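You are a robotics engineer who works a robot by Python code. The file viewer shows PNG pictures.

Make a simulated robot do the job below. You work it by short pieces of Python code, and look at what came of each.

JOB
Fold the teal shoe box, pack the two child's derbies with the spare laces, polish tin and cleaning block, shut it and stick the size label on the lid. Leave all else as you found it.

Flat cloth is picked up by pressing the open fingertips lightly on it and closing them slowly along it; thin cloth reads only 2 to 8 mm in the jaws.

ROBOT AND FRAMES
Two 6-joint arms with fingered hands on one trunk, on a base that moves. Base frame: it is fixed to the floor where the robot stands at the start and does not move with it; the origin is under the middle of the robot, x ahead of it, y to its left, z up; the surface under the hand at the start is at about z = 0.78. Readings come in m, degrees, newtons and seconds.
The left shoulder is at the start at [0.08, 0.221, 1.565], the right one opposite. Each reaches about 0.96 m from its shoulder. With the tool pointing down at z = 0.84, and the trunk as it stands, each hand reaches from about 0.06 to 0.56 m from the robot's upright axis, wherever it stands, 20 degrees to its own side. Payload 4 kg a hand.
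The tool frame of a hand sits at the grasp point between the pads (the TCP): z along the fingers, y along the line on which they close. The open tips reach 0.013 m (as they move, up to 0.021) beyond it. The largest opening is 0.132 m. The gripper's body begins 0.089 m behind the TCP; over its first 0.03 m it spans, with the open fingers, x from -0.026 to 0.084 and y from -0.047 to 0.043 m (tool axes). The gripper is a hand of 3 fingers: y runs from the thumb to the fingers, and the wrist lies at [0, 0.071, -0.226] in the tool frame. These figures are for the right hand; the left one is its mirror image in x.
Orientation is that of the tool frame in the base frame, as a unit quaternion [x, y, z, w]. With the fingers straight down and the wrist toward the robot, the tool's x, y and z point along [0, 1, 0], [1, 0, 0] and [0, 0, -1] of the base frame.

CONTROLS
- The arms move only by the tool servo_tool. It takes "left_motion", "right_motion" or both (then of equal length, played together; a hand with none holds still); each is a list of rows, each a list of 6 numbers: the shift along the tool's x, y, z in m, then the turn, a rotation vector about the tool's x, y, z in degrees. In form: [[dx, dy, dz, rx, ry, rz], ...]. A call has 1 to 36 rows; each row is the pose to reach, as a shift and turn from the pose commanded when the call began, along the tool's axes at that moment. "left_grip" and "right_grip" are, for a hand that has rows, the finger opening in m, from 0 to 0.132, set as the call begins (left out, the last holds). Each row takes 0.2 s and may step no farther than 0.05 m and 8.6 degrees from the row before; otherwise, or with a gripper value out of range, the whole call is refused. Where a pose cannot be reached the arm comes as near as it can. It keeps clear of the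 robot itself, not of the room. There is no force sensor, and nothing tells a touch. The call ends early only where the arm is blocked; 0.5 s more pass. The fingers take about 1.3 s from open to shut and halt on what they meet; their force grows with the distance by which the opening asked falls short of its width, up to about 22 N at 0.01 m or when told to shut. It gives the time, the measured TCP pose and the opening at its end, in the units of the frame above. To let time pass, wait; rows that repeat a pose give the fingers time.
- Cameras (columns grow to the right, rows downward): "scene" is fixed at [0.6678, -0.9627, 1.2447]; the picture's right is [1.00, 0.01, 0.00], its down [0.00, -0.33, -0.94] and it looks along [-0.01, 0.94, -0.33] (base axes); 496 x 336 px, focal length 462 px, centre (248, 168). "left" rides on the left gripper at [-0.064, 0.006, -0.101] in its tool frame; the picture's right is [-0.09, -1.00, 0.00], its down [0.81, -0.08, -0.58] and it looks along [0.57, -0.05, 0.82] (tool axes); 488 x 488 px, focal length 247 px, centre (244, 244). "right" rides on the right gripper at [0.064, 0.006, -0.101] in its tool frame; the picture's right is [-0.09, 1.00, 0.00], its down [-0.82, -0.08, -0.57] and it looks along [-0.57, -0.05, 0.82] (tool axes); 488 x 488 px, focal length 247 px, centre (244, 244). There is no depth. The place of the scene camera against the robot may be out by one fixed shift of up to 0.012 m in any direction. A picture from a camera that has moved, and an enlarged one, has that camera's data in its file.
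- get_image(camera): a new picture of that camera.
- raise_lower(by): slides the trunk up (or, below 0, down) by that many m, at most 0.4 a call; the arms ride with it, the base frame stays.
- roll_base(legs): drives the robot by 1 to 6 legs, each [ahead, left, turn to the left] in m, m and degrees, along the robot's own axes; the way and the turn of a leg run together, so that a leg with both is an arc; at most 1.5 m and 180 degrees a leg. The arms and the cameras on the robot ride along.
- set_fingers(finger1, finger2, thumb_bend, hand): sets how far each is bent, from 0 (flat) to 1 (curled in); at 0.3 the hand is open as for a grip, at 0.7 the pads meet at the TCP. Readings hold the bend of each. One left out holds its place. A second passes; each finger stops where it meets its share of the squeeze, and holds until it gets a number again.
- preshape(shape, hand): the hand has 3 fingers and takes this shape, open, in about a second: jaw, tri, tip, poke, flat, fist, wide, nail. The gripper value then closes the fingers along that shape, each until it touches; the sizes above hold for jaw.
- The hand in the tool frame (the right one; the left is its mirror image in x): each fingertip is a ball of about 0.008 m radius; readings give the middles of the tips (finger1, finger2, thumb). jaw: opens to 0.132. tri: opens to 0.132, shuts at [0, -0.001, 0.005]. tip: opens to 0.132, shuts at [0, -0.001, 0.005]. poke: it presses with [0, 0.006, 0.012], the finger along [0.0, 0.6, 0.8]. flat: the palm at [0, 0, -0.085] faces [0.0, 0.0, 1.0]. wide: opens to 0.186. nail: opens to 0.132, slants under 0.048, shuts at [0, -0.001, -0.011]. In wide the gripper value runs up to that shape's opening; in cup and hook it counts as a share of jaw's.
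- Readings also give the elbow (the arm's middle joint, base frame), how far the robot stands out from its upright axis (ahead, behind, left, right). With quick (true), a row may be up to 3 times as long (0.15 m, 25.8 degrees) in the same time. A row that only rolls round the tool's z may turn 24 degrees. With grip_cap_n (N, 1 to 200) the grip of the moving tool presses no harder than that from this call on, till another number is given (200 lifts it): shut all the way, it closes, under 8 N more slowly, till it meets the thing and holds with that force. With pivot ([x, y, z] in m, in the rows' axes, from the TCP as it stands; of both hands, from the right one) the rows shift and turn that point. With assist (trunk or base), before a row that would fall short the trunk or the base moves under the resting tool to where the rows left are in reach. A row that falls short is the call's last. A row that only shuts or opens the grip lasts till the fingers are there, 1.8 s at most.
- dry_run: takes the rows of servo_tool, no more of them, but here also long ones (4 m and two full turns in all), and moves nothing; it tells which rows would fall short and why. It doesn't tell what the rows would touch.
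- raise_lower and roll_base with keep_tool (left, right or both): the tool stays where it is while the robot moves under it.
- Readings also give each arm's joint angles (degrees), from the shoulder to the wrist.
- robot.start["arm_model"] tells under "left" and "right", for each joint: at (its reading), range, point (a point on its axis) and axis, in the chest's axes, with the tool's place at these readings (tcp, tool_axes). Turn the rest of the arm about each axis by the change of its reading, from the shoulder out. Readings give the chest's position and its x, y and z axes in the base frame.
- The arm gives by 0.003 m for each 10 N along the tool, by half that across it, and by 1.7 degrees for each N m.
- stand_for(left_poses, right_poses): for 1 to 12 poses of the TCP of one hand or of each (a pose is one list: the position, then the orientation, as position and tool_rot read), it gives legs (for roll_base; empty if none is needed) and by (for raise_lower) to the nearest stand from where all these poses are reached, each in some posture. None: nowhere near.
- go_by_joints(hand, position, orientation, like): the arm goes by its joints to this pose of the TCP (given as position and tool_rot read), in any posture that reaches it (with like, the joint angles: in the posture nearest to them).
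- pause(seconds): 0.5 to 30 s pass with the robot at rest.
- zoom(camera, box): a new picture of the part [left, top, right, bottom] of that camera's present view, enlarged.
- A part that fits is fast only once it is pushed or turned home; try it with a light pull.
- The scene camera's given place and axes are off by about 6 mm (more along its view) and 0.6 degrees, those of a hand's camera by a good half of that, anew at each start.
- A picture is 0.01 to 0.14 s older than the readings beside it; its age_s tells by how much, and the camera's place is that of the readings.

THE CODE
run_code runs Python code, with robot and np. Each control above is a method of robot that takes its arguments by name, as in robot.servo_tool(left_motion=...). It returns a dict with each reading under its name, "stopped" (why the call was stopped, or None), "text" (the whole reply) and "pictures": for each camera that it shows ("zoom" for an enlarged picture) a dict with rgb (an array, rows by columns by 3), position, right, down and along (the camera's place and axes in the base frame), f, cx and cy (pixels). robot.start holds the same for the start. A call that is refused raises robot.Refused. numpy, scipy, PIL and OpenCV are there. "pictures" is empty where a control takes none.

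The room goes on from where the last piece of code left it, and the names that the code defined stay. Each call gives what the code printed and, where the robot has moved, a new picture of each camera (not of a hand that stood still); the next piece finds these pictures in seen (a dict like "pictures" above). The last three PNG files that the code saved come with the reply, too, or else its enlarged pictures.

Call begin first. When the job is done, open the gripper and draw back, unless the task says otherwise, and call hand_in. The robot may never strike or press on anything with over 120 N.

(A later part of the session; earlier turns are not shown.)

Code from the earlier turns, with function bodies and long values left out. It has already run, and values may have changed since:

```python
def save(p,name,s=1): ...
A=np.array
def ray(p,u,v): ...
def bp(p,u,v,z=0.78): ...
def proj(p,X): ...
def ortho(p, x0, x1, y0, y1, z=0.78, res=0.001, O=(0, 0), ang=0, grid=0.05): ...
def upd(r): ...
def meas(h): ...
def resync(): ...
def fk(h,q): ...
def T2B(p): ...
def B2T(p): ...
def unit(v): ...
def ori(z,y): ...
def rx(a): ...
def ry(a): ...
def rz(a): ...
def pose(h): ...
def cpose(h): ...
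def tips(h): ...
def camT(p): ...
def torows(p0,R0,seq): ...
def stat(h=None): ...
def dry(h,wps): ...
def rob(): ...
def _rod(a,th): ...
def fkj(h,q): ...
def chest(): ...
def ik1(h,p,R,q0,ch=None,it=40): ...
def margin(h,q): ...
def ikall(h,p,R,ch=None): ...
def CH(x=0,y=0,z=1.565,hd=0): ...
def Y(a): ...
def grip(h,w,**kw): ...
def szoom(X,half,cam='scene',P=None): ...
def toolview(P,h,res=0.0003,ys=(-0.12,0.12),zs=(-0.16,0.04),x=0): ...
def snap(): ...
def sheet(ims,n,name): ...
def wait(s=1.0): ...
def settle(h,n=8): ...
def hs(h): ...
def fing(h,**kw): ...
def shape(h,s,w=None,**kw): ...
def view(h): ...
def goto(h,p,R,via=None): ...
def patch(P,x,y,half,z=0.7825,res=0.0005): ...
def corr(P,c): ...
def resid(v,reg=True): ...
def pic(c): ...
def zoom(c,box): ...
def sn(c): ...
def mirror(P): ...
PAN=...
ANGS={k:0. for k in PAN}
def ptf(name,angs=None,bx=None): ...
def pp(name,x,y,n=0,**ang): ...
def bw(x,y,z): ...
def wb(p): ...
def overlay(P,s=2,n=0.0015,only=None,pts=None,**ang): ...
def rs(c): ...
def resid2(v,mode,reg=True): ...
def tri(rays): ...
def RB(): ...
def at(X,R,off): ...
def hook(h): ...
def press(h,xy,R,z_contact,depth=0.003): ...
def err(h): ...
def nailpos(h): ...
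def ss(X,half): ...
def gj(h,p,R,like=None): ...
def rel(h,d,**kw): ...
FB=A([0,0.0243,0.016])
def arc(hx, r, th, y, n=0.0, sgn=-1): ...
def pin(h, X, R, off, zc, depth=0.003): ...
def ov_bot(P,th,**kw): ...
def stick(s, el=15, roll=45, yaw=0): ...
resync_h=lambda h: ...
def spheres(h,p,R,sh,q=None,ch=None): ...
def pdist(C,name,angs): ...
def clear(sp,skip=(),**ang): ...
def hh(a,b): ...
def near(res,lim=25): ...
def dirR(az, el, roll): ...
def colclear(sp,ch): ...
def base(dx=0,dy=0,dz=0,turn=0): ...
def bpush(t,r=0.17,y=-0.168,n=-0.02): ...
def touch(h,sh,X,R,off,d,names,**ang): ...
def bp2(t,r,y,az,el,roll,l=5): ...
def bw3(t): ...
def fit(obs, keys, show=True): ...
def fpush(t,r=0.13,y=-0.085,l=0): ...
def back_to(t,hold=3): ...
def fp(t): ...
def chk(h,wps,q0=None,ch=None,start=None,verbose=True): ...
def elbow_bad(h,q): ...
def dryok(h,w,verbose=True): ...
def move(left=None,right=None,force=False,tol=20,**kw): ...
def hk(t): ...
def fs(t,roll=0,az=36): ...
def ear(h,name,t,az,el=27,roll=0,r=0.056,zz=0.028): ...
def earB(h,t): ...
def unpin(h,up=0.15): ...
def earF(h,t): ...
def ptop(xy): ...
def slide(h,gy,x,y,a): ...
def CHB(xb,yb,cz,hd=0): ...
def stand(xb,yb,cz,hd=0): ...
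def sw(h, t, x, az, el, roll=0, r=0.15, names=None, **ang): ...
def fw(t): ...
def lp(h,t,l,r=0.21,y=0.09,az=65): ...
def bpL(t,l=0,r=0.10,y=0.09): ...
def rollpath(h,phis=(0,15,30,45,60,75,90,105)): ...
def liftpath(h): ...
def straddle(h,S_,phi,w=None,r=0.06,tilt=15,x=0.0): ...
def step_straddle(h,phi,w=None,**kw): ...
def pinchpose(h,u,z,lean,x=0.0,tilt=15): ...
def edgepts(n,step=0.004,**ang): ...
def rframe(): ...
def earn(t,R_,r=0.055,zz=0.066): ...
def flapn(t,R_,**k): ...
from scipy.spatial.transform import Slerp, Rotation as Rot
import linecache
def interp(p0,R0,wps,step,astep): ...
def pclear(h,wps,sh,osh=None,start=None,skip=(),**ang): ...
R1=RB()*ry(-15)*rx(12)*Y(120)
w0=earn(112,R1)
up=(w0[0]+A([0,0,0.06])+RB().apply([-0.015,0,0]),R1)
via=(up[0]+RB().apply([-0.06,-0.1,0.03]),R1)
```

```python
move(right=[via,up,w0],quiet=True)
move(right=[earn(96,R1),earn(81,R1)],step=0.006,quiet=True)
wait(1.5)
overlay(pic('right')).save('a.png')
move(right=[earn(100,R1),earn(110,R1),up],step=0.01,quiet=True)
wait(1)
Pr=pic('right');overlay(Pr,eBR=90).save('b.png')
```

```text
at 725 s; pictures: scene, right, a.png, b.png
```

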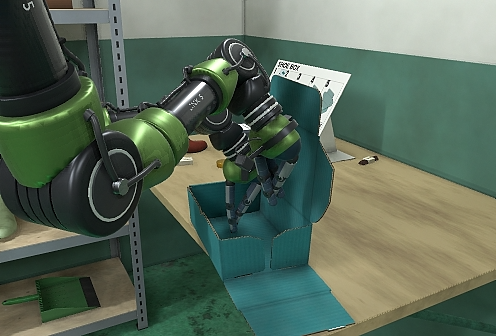

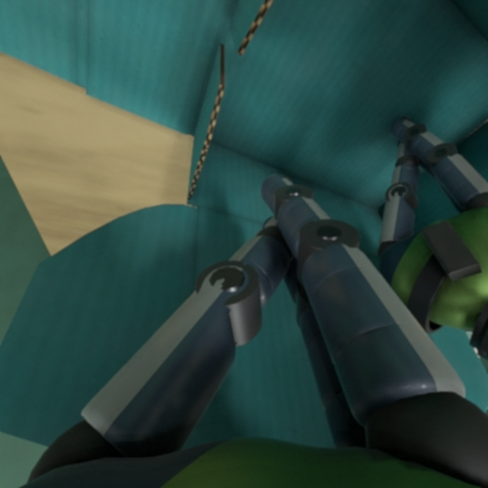

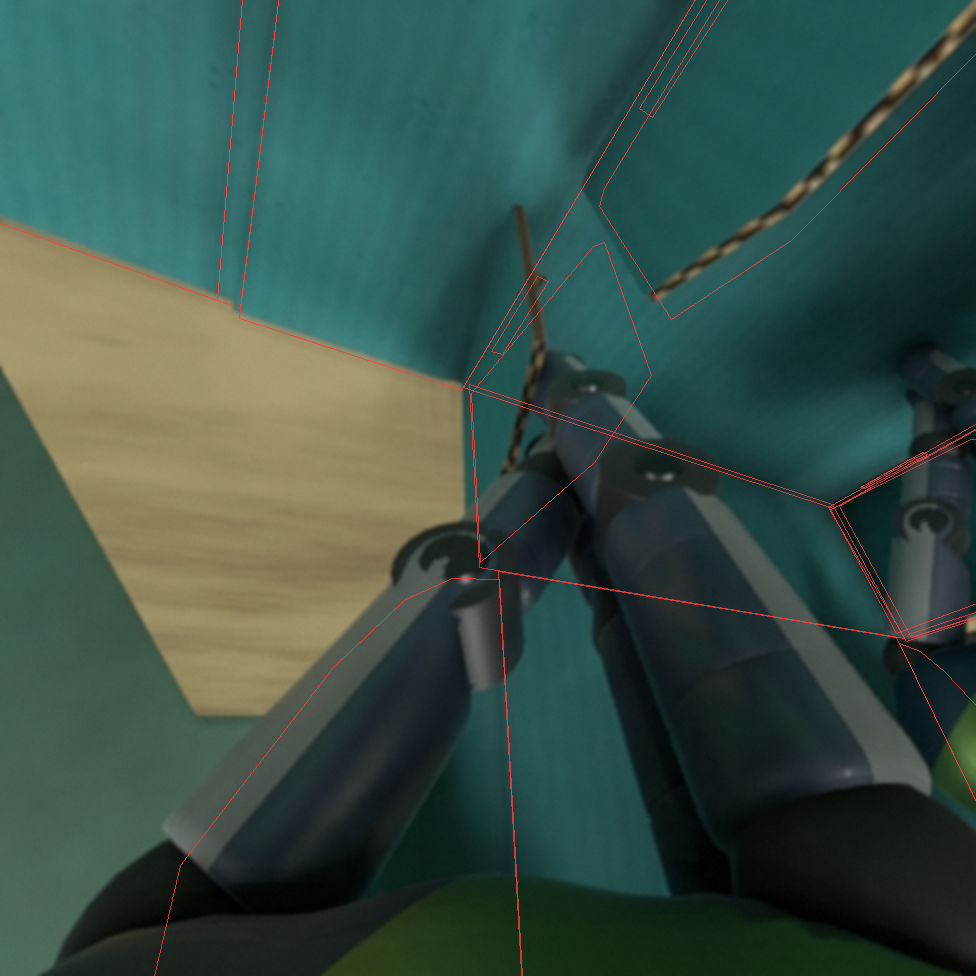

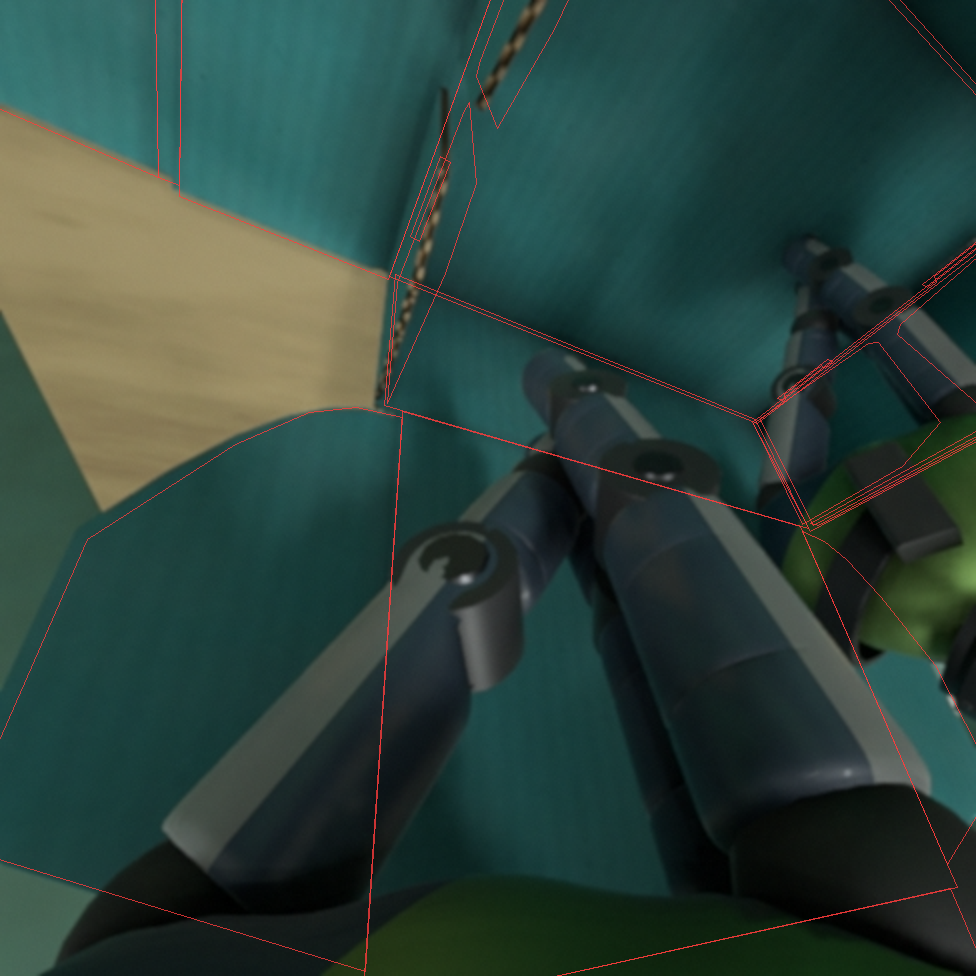

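```python
ANGS['eBR']=85
R2=dirR(30,25,0)
w1=at(bw(-0.03,-0.17,0.17),dirR(60,55,0),FB)
w2=at(bw(0.02,-0.175,0.165),R2,FB)
wps=[w1,w2]
pclear('right',wps,'flat','flat')
print(chk('right',wps+[flapn(6,R2),flapn(-14,R2)])[0])
```

```text
wp 0 (48, 'lid', 'tip') (84, 'finger', 'cuff')
 wp 1 (47, 'fR', 'tip') (157, 'tip', 'cuff')
right FAIL wp 0 at [ 0.4788 -0.2516  0.9398] q [ -38.    2.    0.  112.  -19. -115.  -50.] jump 4 
False
at 725 s; pictures: none, as the robot has not moved
```

```python
wps=[at(bw(-0.02,-0.17,0.17),dirR(10,50,110),FB),at(bw(0.0,-0.2,0.17),dirR(15,30,70),FB),at(bw(0.02,-0.185,0.165),dirR(25,22,30),FB),w2]
pclear('right',wps,'flat','flat')
print(chk('right',wps+[flapn(6,R2),flapn(-14,R2)])[0])
```

```text
wp 0 (51, 'lid', 'tip') (84, 'wrist', 'wrist')
 wp 1 (68, 'fR', 'tip') (164, 'tip', 'cuff')
 wp 2 (47, 'fR', 'tip') (169, 'tip', 'cuff')
 wp 3 (47, 'fR', 'tip') (157, 'tip', 'cuff')
right ok margin 18 [-27.  -9.   0. 109.   1. -75.  -3.]
True
at 725 s; pictures: none, as the robot has not moved
```

```python
move(right=wps,quiet=True)
move(right=[flapn(8,R2),flapn(-18,R2)],step=0.008,quiet=True)
wait(2)
Pa=pic('right')
move(right=[flapn(8,R2),w2],step=0.012,quiet=True)
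wait(1)
Pr=pic('right');Ps=pic('scene')
sheet([overlay(Pa),overlay(Pr)],2,'a.png');overlay(Ps).save('b.png')
```

```text
at 737 s; pictures: scene, right, a.png, b.png
```

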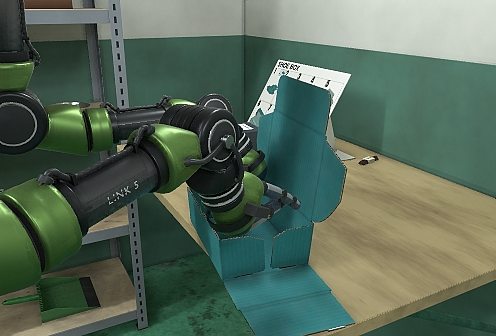

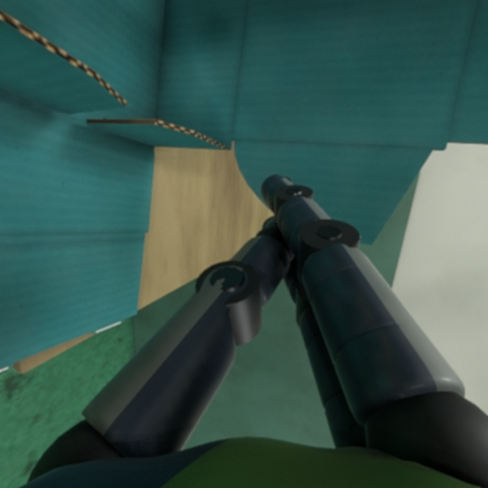

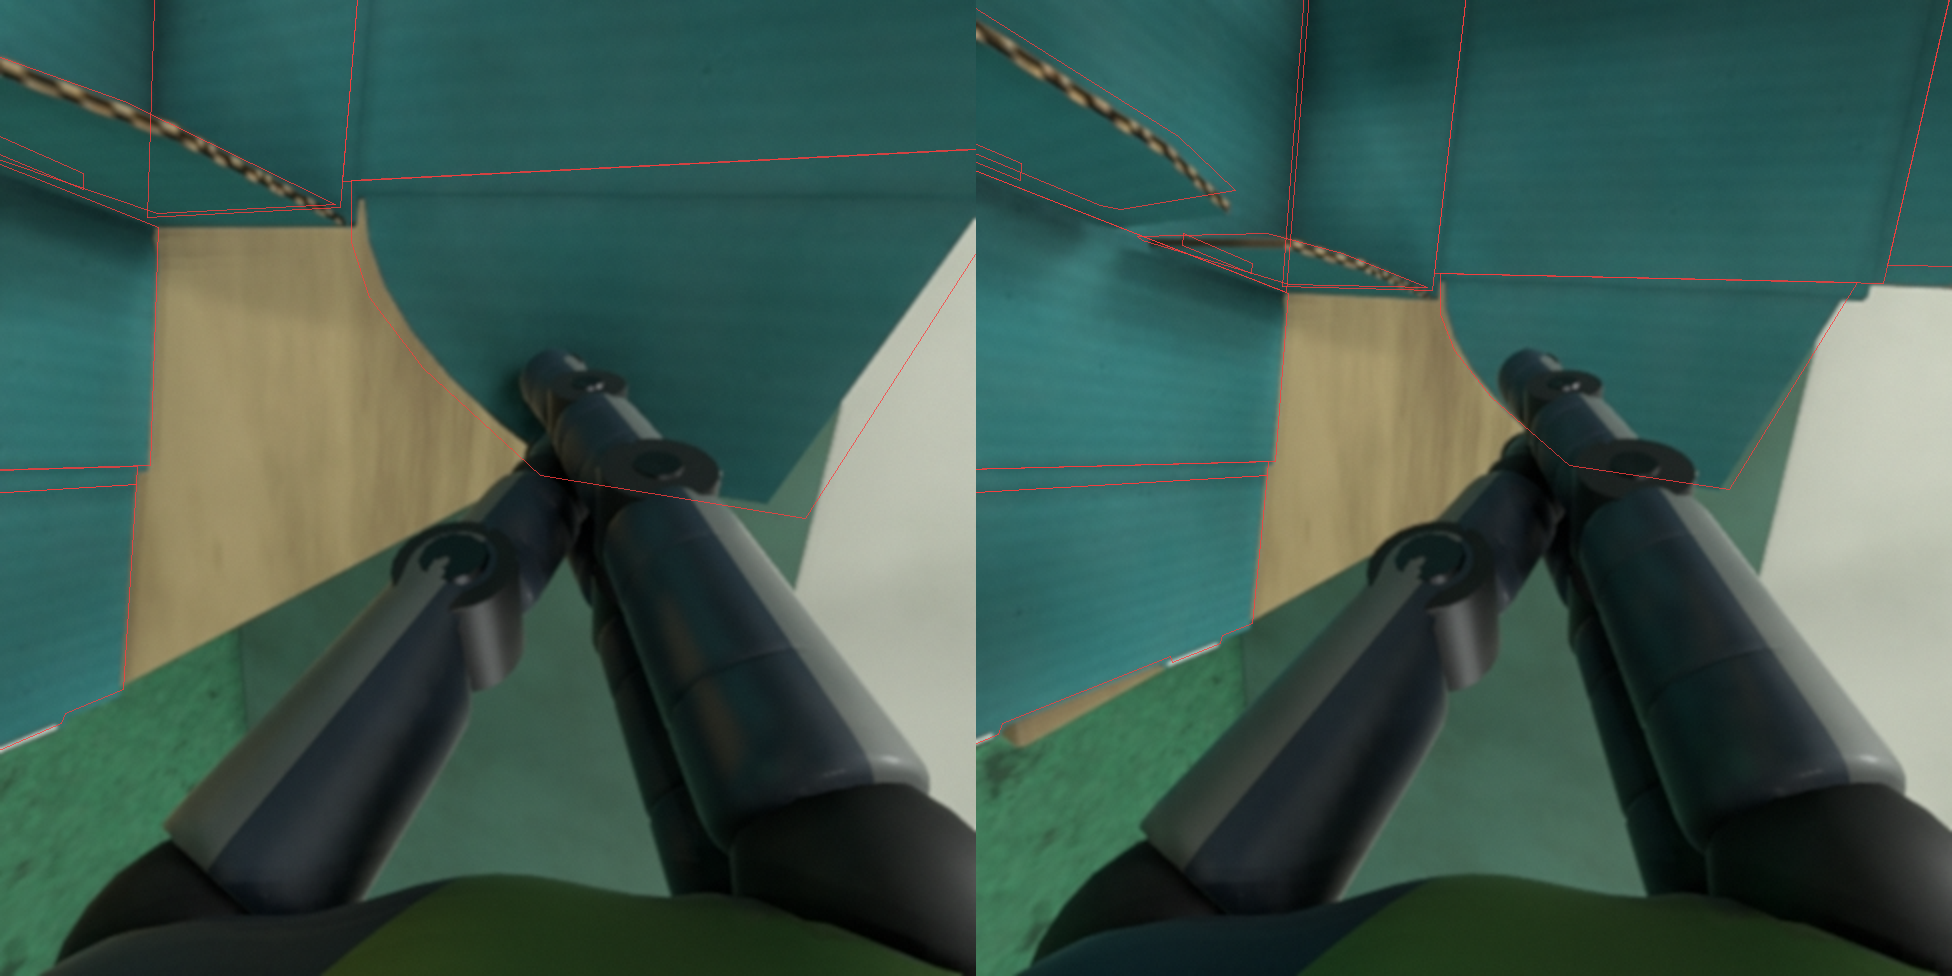

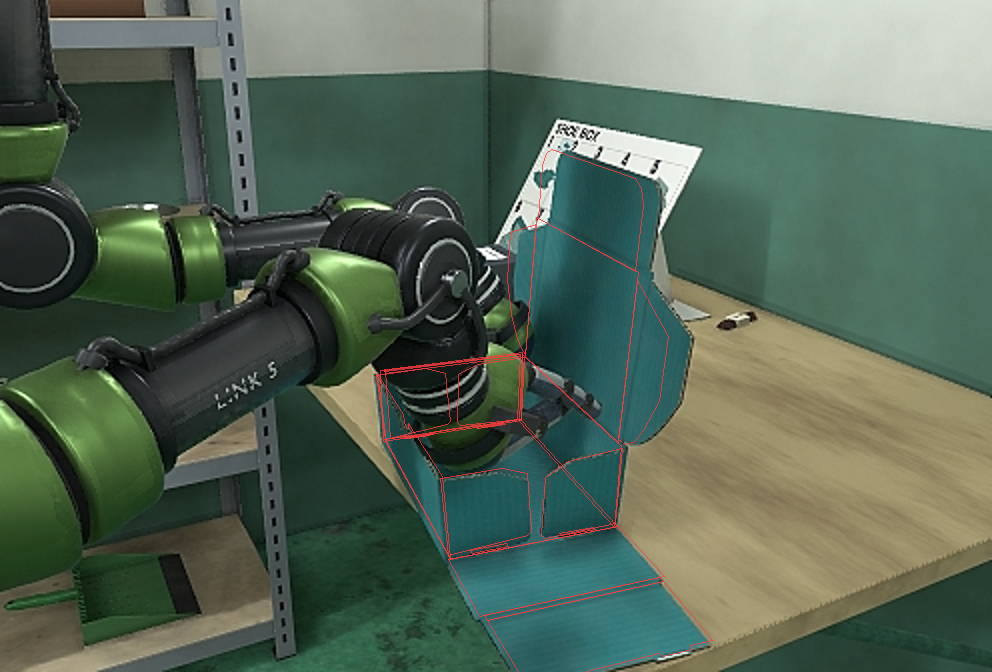

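```python
print(np.round(A(PAN['fR'][3]),4).tolist())
fit([(Ps,2,(651,272),'lid',(0.325,-0.1175)),(Ps,2,(693,338),'fR',tuple(PAN['fR'][3][5])),(Ps,2,(627,447),'B',(0.165,-0.1245)),(Ps,2,(553,222),'lid',(0.325,0.1175))],['B','lid','fR'])
LP=liftpath('right'); RP=rollpath('right')
app=[at(bw(-0.08,-0.22,0.16),dirR(40,22,0),FB),at(bw(-0.15,-0.27,0.08),dirR(45,15,0),FB),at(bw(-0.15,-0.29,-0.016),dirR(36,5,0),FB)]
pclear('right',app+LP[:2],'flat','flat')
print(chk('right',app+LP+RP)[0])
for w in LP[:3]: print((w[0]+w[1].apply(FB)).round(3))
```

```text
[[0.168, -0.1175], [0.171, -0.135], [0.18, -0.15], [0.2, -0.168], [0.236, -0.191], [0.292, -0.191], [0.318, -0.1175]]
{'B': 85.8, 'lid': -3.9, 'fR': -0.8} res mm [ 3.5  0.7  0.  -1.7 -0.5 -1.4 -3.1 -4.3]
 wp 0 (79, 'fR', 'tip') (166, 'tip', 'cuff')
 wp 1 (93, 'IR', 'tip') (237, 'tip', 'cuff')
 wp 2 (57, 'IR', 'tip') (317, 'tip', 'cuff')
 wp 3 (31, 'IR', 'tip') (319, 'tip', 'tip')
 wp 4 (0, 'IR', 'finger') (289, 'tip', 'tip')
right FAIL wp 2 at [ 0.3134 -0.3637  0.7661] q [ 12. -38.   0.  87.  62. -36. -99.] jump 12 elbow
False
[ 0.359 -0.358  0.764]
[ 0.423 -0.351  0.764]
[ 0.422 -0.358  0.775]
at 737 s; pictures: none, as the robot has not moved
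```

```python
app=[at(bw(-0.07,-0.22,0.15),dirR(45,22,0),FB),at(bw(-0.115,-0.27,0.06),dirR(42,10,0),FB)]
pclear('right',app+LP[:2],'flat','flat')
print(chk('right',app+LP+RP)[0])
rob(); print(wb(rframe()[0]))
```

```text
wp 0 (77, 'fR', 'tip') (166, 'tip', 'cuff')
 wp 1 (57, 'IR', 'tip') (233, 'tip', 'cuff')
 wp 2 (26, 'IR', 'tip') (306, 'tip', 'finger')
 wp 3 (0, 'IR', 'finger') (289, 'tip', 'tip')
right ok margin 6 [ -40.   14.    0.   85.  -12. -109.  -51.]
True
robot T [ 0.0492 -0.2301] -8.099999999999998 chest z 1.439
[-0.4442 -0.1989 -0.78  ]
at 737 s; pictures: none, as the robot has not moved
```

```python
move(right=app+LP[:1],quiet=True)
move(right=LP[1:2],step=0.012,quiet=True); print(err('right'))
Pa=pic('right')
move(right=LP[2:5],step=0.008,astep=4,quiet=True); print(err('right'))
Pr=pic('right');Ps=pic('scene')
sheet([overlay(Pa),overlay(Pr,SR=20)],2,'a.png');overlay(Ps,SR=20).save('b.png')
```

```text
[2.242 0.093 1.113]
[-2.1544  1.027  -0.0503]
at 743 s; pictures: scene, right, a.png, b.png
```

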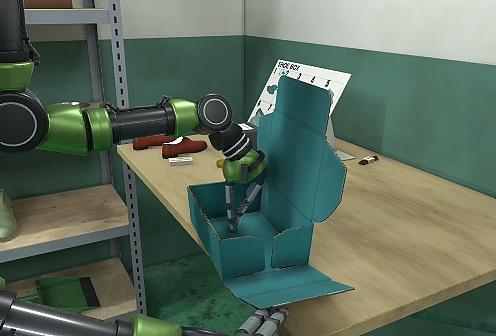

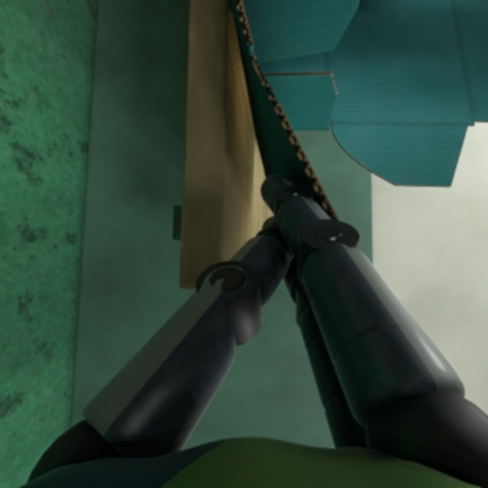

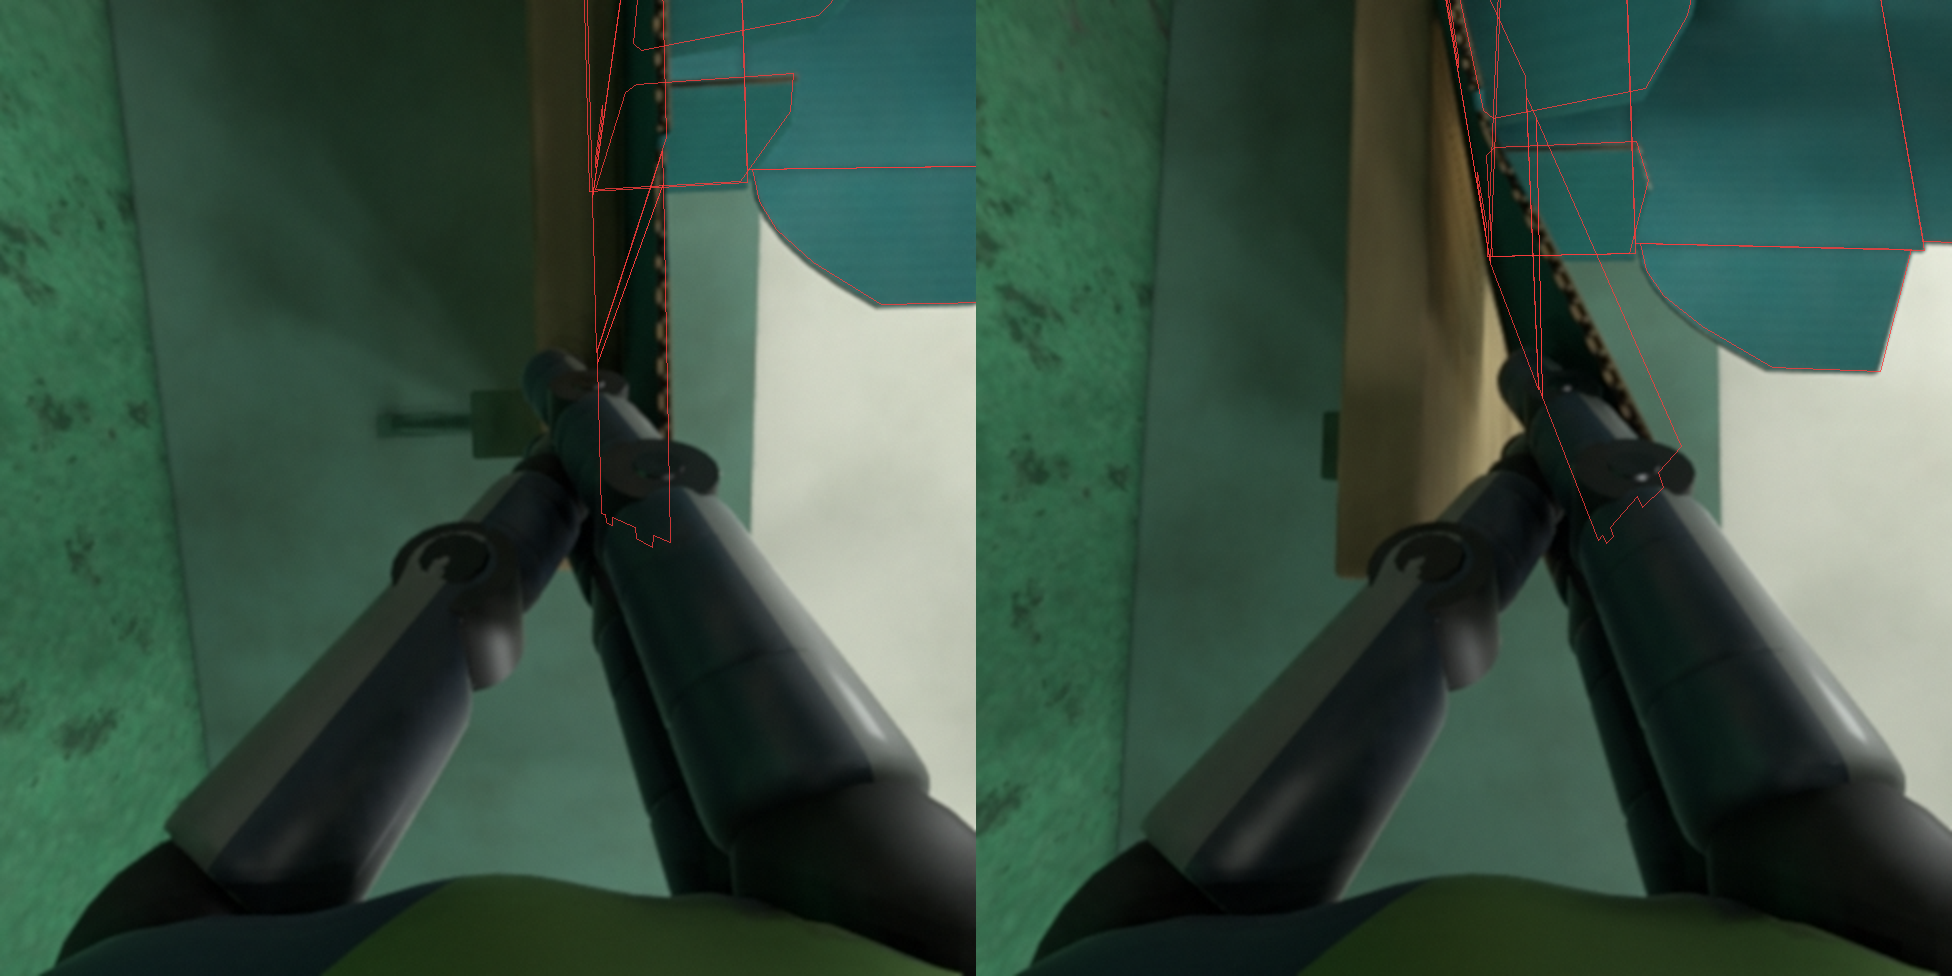

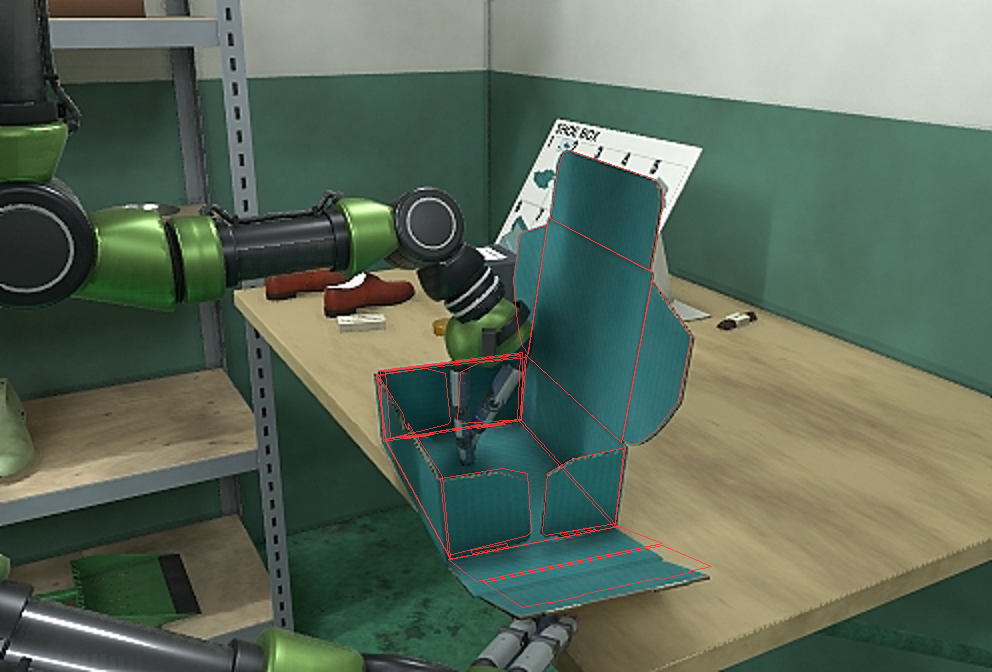

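```python
move(right=LP[5:8],step=0.01,astep=4,quiet=True); print(err('right'))
Pr=pic('right');Ps=pic('scene');Pl=pic('left')
sheet([overlay(Pl,SR=65),overlay(Pr,SR=65)],2,'a.png');overlay(Ps,SR=65).save('b.png')
```

```text
[-1.2538  1.1303 -0.5536]
at 748 s; pictures: scene, right, a.png, b.png
```

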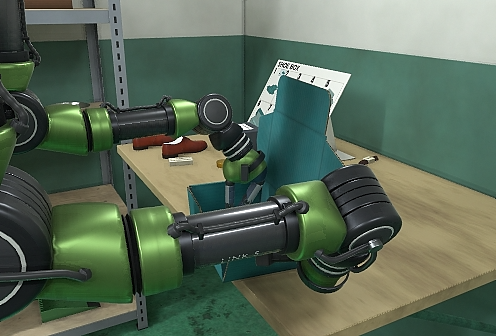

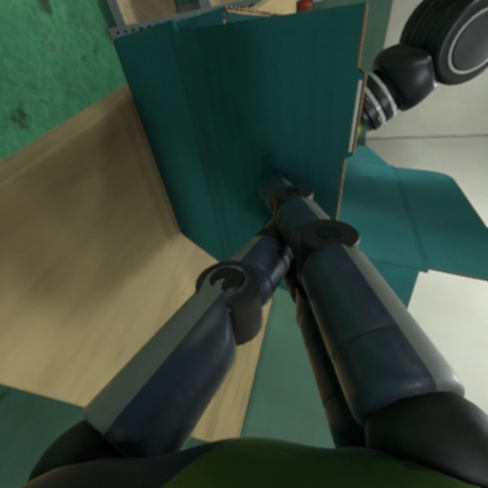

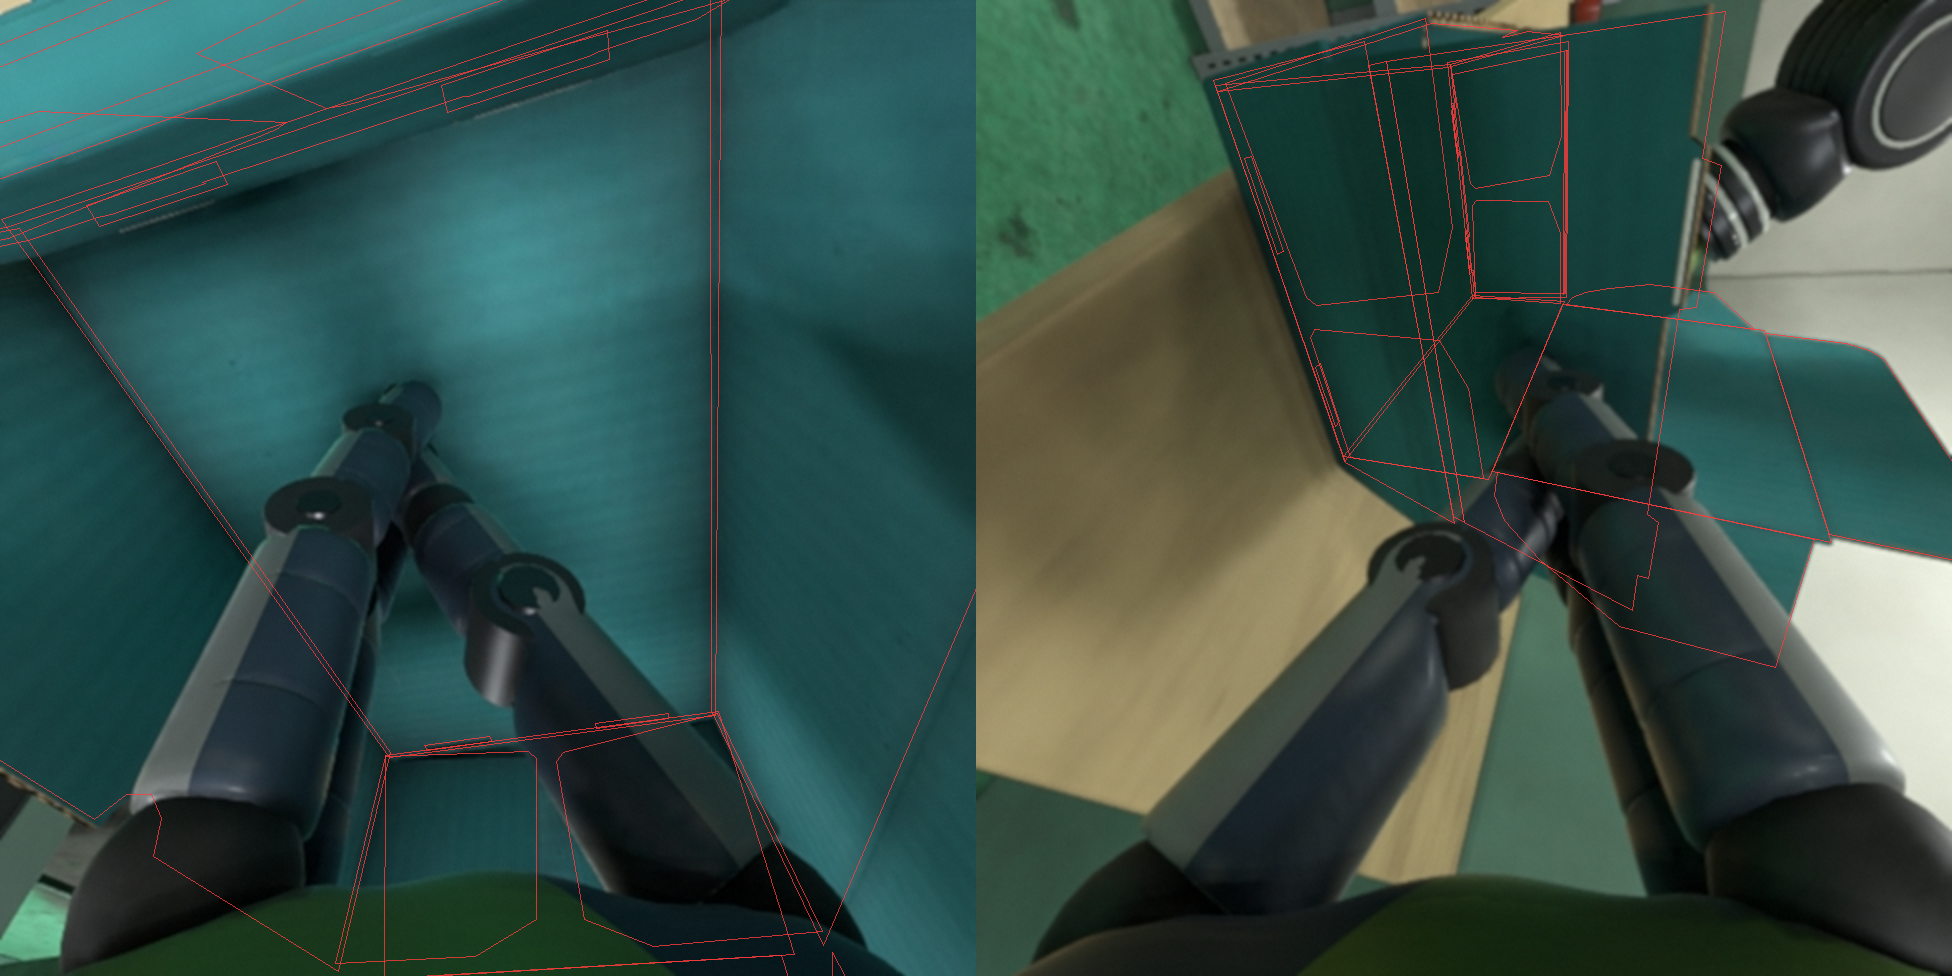

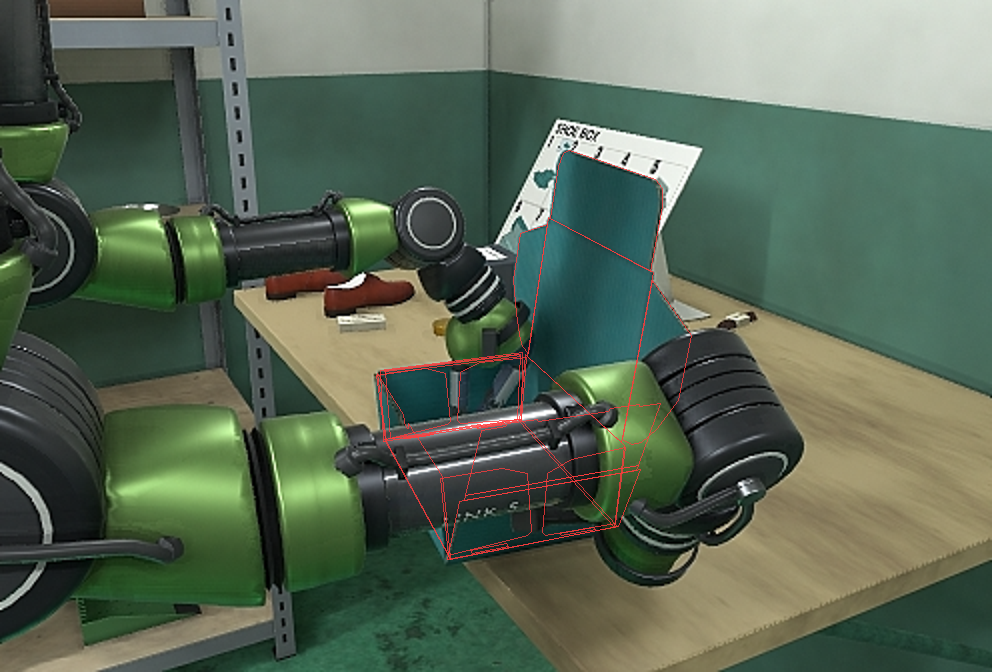

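```python
move(right=LP[8:]+RP[:4],step=0.008,astep=4,quiet=True); print(err('right'),err('left'))
Pr=pic('right');Ps=pic('scene');Pl=pic('left')
an=dict(SR=90,spR=22,IR=22)
sheet([overlay(Pl,**an),overlay(Pr,**an)],2,'a.png');overlay(Ps,**an).save('b.png')
```

```text
[ 1.2016 -2.6573 -0.2268] [1.2949 0.1694 5.8   ]
at 752 s; pictures: scene, right, a.png, b.png
```

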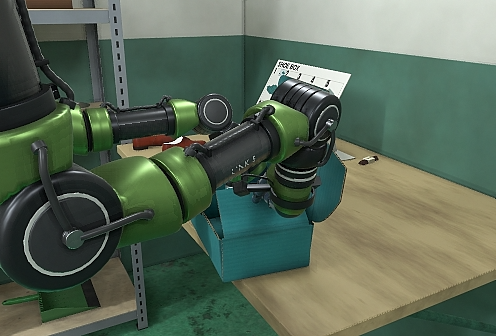

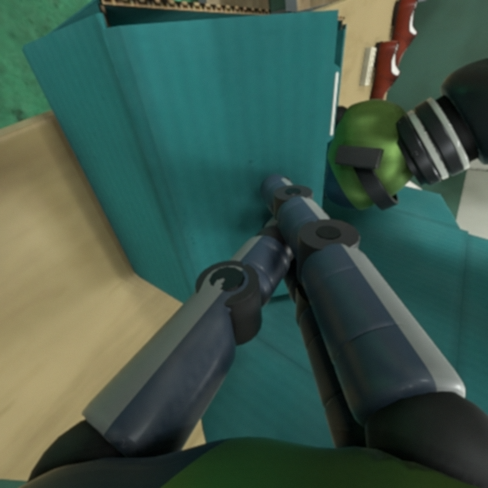

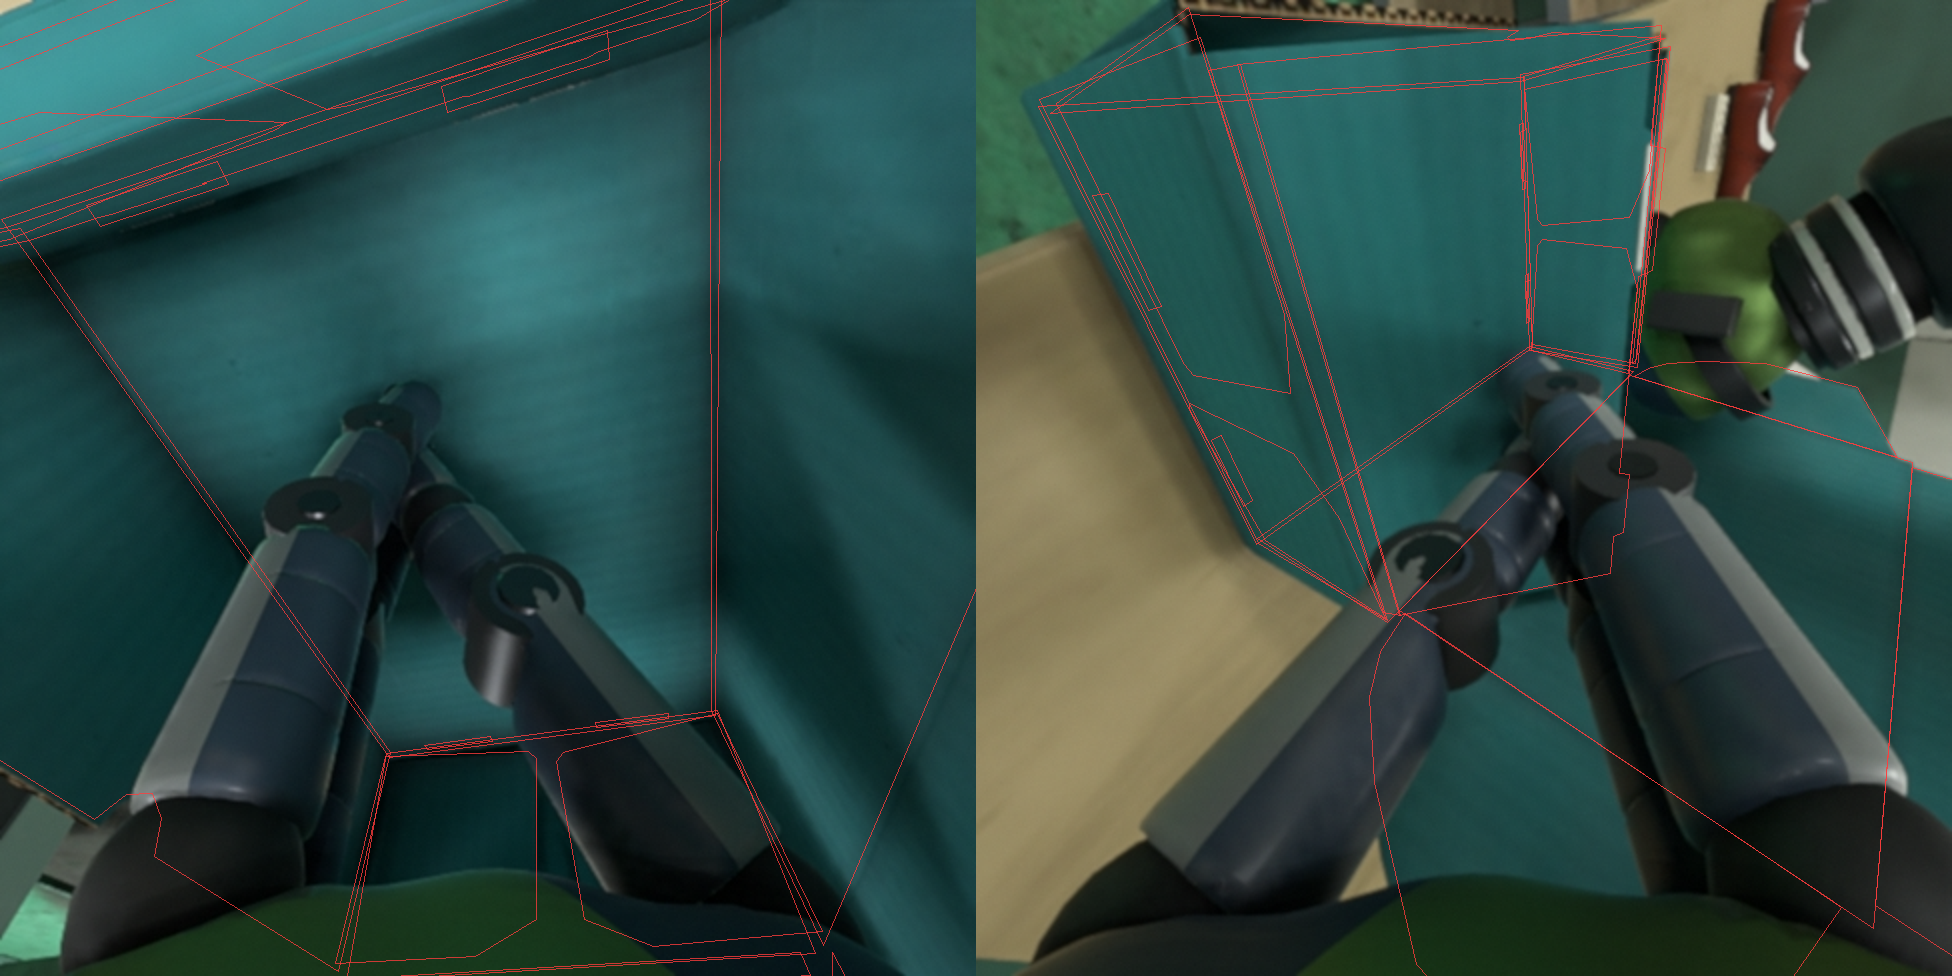

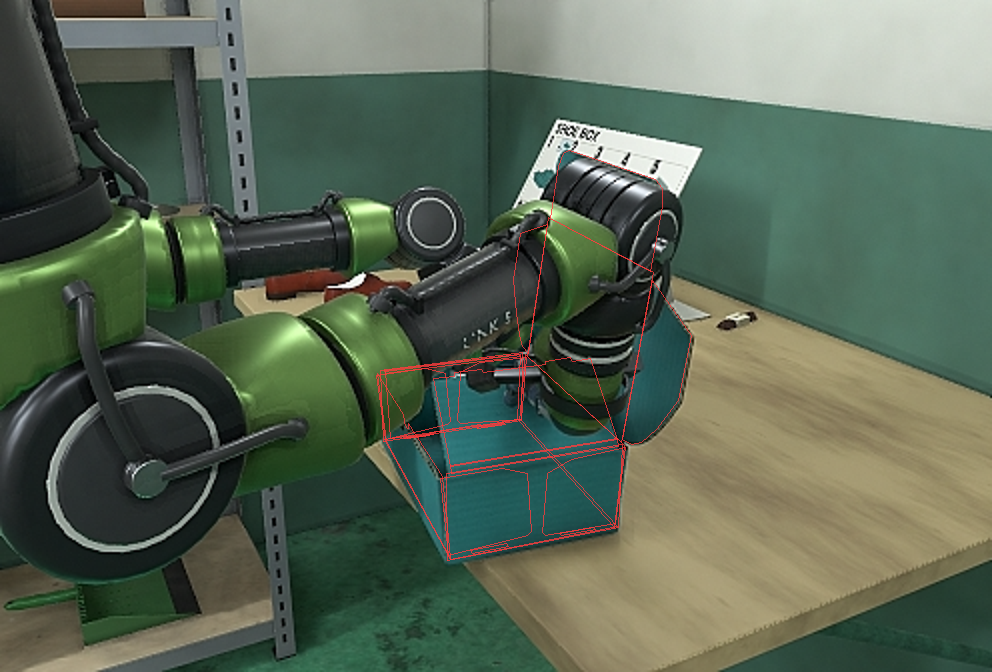

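```python
move(right=RP[4:],step=0.008,astep=4,quiet=True); print(err('right'),err('left'))
wait(4)
Pr=pic('right');Pl=pic('left')
an=dict(SR=90,spR=52,IR=52)
sheet([overlay(Pl,**an),overlay(Pr,**an)],2,'a.png')
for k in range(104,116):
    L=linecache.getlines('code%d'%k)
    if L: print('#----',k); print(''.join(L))
```

```text
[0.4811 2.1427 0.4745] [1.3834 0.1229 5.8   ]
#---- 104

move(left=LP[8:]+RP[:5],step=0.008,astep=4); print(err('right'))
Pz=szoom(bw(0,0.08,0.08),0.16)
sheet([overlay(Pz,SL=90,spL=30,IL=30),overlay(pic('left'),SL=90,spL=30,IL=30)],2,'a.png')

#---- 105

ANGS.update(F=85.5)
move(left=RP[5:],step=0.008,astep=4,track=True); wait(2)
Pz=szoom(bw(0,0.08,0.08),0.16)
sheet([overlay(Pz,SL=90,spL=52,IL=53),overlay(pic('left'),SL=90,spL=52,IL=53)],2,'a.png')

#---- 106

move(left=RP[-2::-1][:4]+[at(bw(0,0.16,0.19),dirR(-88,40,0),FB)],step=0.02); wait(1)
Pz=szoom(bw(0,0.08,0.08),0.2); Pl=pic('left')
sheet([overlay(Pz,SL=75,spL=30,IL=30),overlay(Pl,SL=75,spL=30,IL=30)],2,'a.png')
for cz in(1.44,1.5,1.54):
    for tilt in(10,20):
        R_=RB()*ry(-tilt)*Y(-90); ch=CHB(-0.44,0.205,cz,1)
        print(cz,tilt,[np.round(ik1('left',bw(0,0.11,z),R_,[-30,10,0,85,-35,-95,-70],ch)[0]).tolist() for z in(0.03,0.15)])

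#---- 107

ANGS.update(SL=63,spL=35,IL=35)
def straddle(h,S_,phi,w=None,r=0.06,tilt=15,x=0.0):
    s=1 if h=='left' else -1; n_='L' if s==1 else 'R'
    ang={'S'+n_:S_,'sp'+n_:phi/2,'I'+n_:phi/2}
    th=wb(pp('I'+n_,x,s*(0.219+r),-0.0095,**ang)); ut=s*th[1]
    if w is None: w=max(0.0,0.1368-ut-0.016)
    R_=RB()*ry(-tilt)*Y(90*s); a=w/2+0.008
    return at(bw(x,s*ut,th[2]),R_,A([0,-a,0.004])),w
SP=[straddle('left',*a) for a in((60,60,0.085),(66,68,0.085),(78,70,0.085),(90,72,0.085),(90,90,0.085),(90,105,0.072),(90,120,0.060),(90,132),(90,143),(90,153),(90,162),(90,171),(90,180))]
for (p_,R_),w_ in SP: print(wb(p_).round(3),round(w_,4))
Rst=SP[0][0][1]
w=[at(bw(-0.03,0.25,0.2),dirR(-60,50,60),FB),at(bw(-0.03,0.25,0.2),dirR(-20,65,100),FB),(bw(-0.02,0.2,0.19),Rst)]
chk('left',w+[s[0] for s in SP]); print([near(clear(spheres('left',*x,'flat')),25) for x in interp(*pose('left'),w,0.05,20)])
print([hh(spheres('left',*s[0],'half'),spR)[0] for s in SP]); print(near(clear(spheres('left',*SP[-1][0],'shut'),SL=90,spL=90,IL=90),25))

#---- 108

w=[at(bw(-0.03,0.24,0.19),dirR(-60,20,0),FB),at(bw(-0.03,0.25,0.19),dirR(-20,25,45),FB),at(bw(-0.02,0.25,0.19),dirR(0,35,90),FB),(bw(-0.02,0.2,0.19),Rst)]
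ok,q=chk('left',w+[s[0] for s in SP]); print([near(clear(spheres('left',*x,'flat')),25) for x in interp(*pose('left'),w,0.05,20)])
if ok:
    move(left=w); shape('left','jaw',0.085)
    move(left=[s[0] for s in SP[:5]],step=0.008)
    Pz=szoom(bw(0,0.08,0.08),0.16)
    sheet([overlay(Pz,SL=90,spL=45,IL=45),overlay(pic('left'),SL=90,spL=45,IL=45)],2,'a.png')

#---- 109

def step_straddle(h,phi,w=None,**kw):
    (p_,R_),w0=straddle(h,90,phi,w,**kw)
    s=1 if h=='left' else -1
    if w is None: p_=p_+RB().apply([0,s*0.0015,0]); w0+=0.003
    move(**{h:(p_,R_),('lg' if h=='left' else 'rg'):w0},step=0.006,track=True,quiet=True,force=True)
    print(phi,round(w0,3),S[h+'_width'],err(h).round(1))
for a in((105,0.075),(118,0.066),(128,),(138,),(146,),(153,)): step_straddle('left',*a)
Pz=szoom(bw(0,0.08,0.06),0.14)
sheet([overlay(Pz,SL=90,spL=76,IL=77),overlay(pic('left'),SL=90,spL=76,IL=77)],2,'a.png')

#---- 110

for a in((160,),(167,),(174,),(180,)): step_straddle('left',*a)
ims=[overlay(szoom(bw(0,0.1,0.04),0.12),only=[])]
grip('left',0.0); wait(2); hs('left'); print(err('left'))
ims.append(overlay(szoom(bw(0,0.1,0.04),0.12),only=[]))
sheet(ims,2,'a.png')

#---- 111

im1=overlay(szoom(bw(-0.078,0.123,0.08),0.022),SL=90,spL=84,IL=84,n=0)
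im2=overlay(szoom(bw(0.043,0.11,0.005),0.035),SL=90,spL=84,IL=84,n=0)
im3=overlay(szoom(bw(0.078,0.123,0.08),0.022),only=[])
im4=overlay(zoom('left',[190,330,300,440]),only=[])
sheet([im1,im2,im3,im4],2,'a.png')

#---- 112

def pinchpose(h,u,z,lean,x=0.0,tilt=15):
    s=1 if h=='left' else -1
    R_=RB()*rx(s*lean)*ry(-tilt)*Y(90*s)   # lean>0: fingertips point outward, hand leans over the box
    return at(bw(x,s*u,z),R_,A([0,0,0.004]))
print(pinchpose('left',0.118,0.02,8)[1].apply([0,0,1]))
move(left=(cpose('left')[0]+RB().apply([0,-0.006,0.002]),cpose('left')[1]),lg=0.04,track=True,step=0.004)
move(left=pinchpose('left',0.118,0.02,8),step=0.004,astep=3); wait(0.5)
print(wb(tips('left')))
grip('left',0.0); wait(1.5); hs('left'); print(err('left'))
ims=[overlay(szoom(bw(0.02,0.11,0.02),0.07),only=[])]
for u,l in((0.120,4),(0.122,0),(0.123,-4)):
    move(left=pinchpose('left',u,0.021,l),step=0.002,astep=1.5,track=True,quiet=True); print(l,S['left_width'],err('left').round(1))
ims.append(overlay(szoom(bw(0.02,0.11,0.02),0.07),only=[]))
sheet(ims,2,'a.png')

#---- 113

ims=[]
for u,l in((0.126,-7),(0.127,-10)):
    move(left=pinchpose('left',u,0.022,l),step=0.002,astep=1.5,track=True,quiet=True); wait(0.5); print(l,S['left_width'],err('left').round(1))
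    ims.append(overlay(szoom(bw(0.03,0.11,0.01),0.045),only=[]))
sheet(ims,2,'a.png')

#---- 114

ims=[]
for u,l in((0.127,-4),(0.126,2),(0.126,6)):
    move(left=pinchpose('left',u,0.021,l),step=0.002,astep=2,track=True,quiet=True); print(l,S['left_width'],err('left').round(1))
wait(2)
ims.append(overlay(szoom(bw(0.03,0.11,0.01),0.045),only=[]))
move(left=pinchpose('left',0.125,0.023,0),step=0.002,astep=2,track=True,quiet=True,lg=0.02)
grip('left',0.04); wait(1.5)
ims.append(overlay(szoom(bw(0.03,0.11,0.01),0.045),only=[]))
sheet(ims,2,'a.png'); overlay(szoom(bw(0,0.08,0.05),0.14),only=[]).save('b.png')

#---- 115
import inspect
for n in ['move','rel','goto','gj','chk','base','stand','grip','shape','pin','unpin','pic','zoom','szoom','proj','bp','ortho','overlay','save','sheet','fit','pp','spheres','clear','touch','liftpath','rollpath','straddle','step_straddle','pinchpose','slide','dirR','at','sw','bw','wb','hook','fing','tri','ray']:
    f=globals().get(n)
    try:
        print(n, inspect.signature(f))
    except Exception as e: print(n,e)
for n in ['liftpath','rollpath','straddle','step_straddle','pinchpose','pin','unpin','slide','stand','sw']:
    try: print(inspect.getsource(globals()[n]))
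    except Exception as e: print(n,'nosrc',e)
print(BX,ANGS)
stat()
at 758 s; pictures: scene, right, a.png
```

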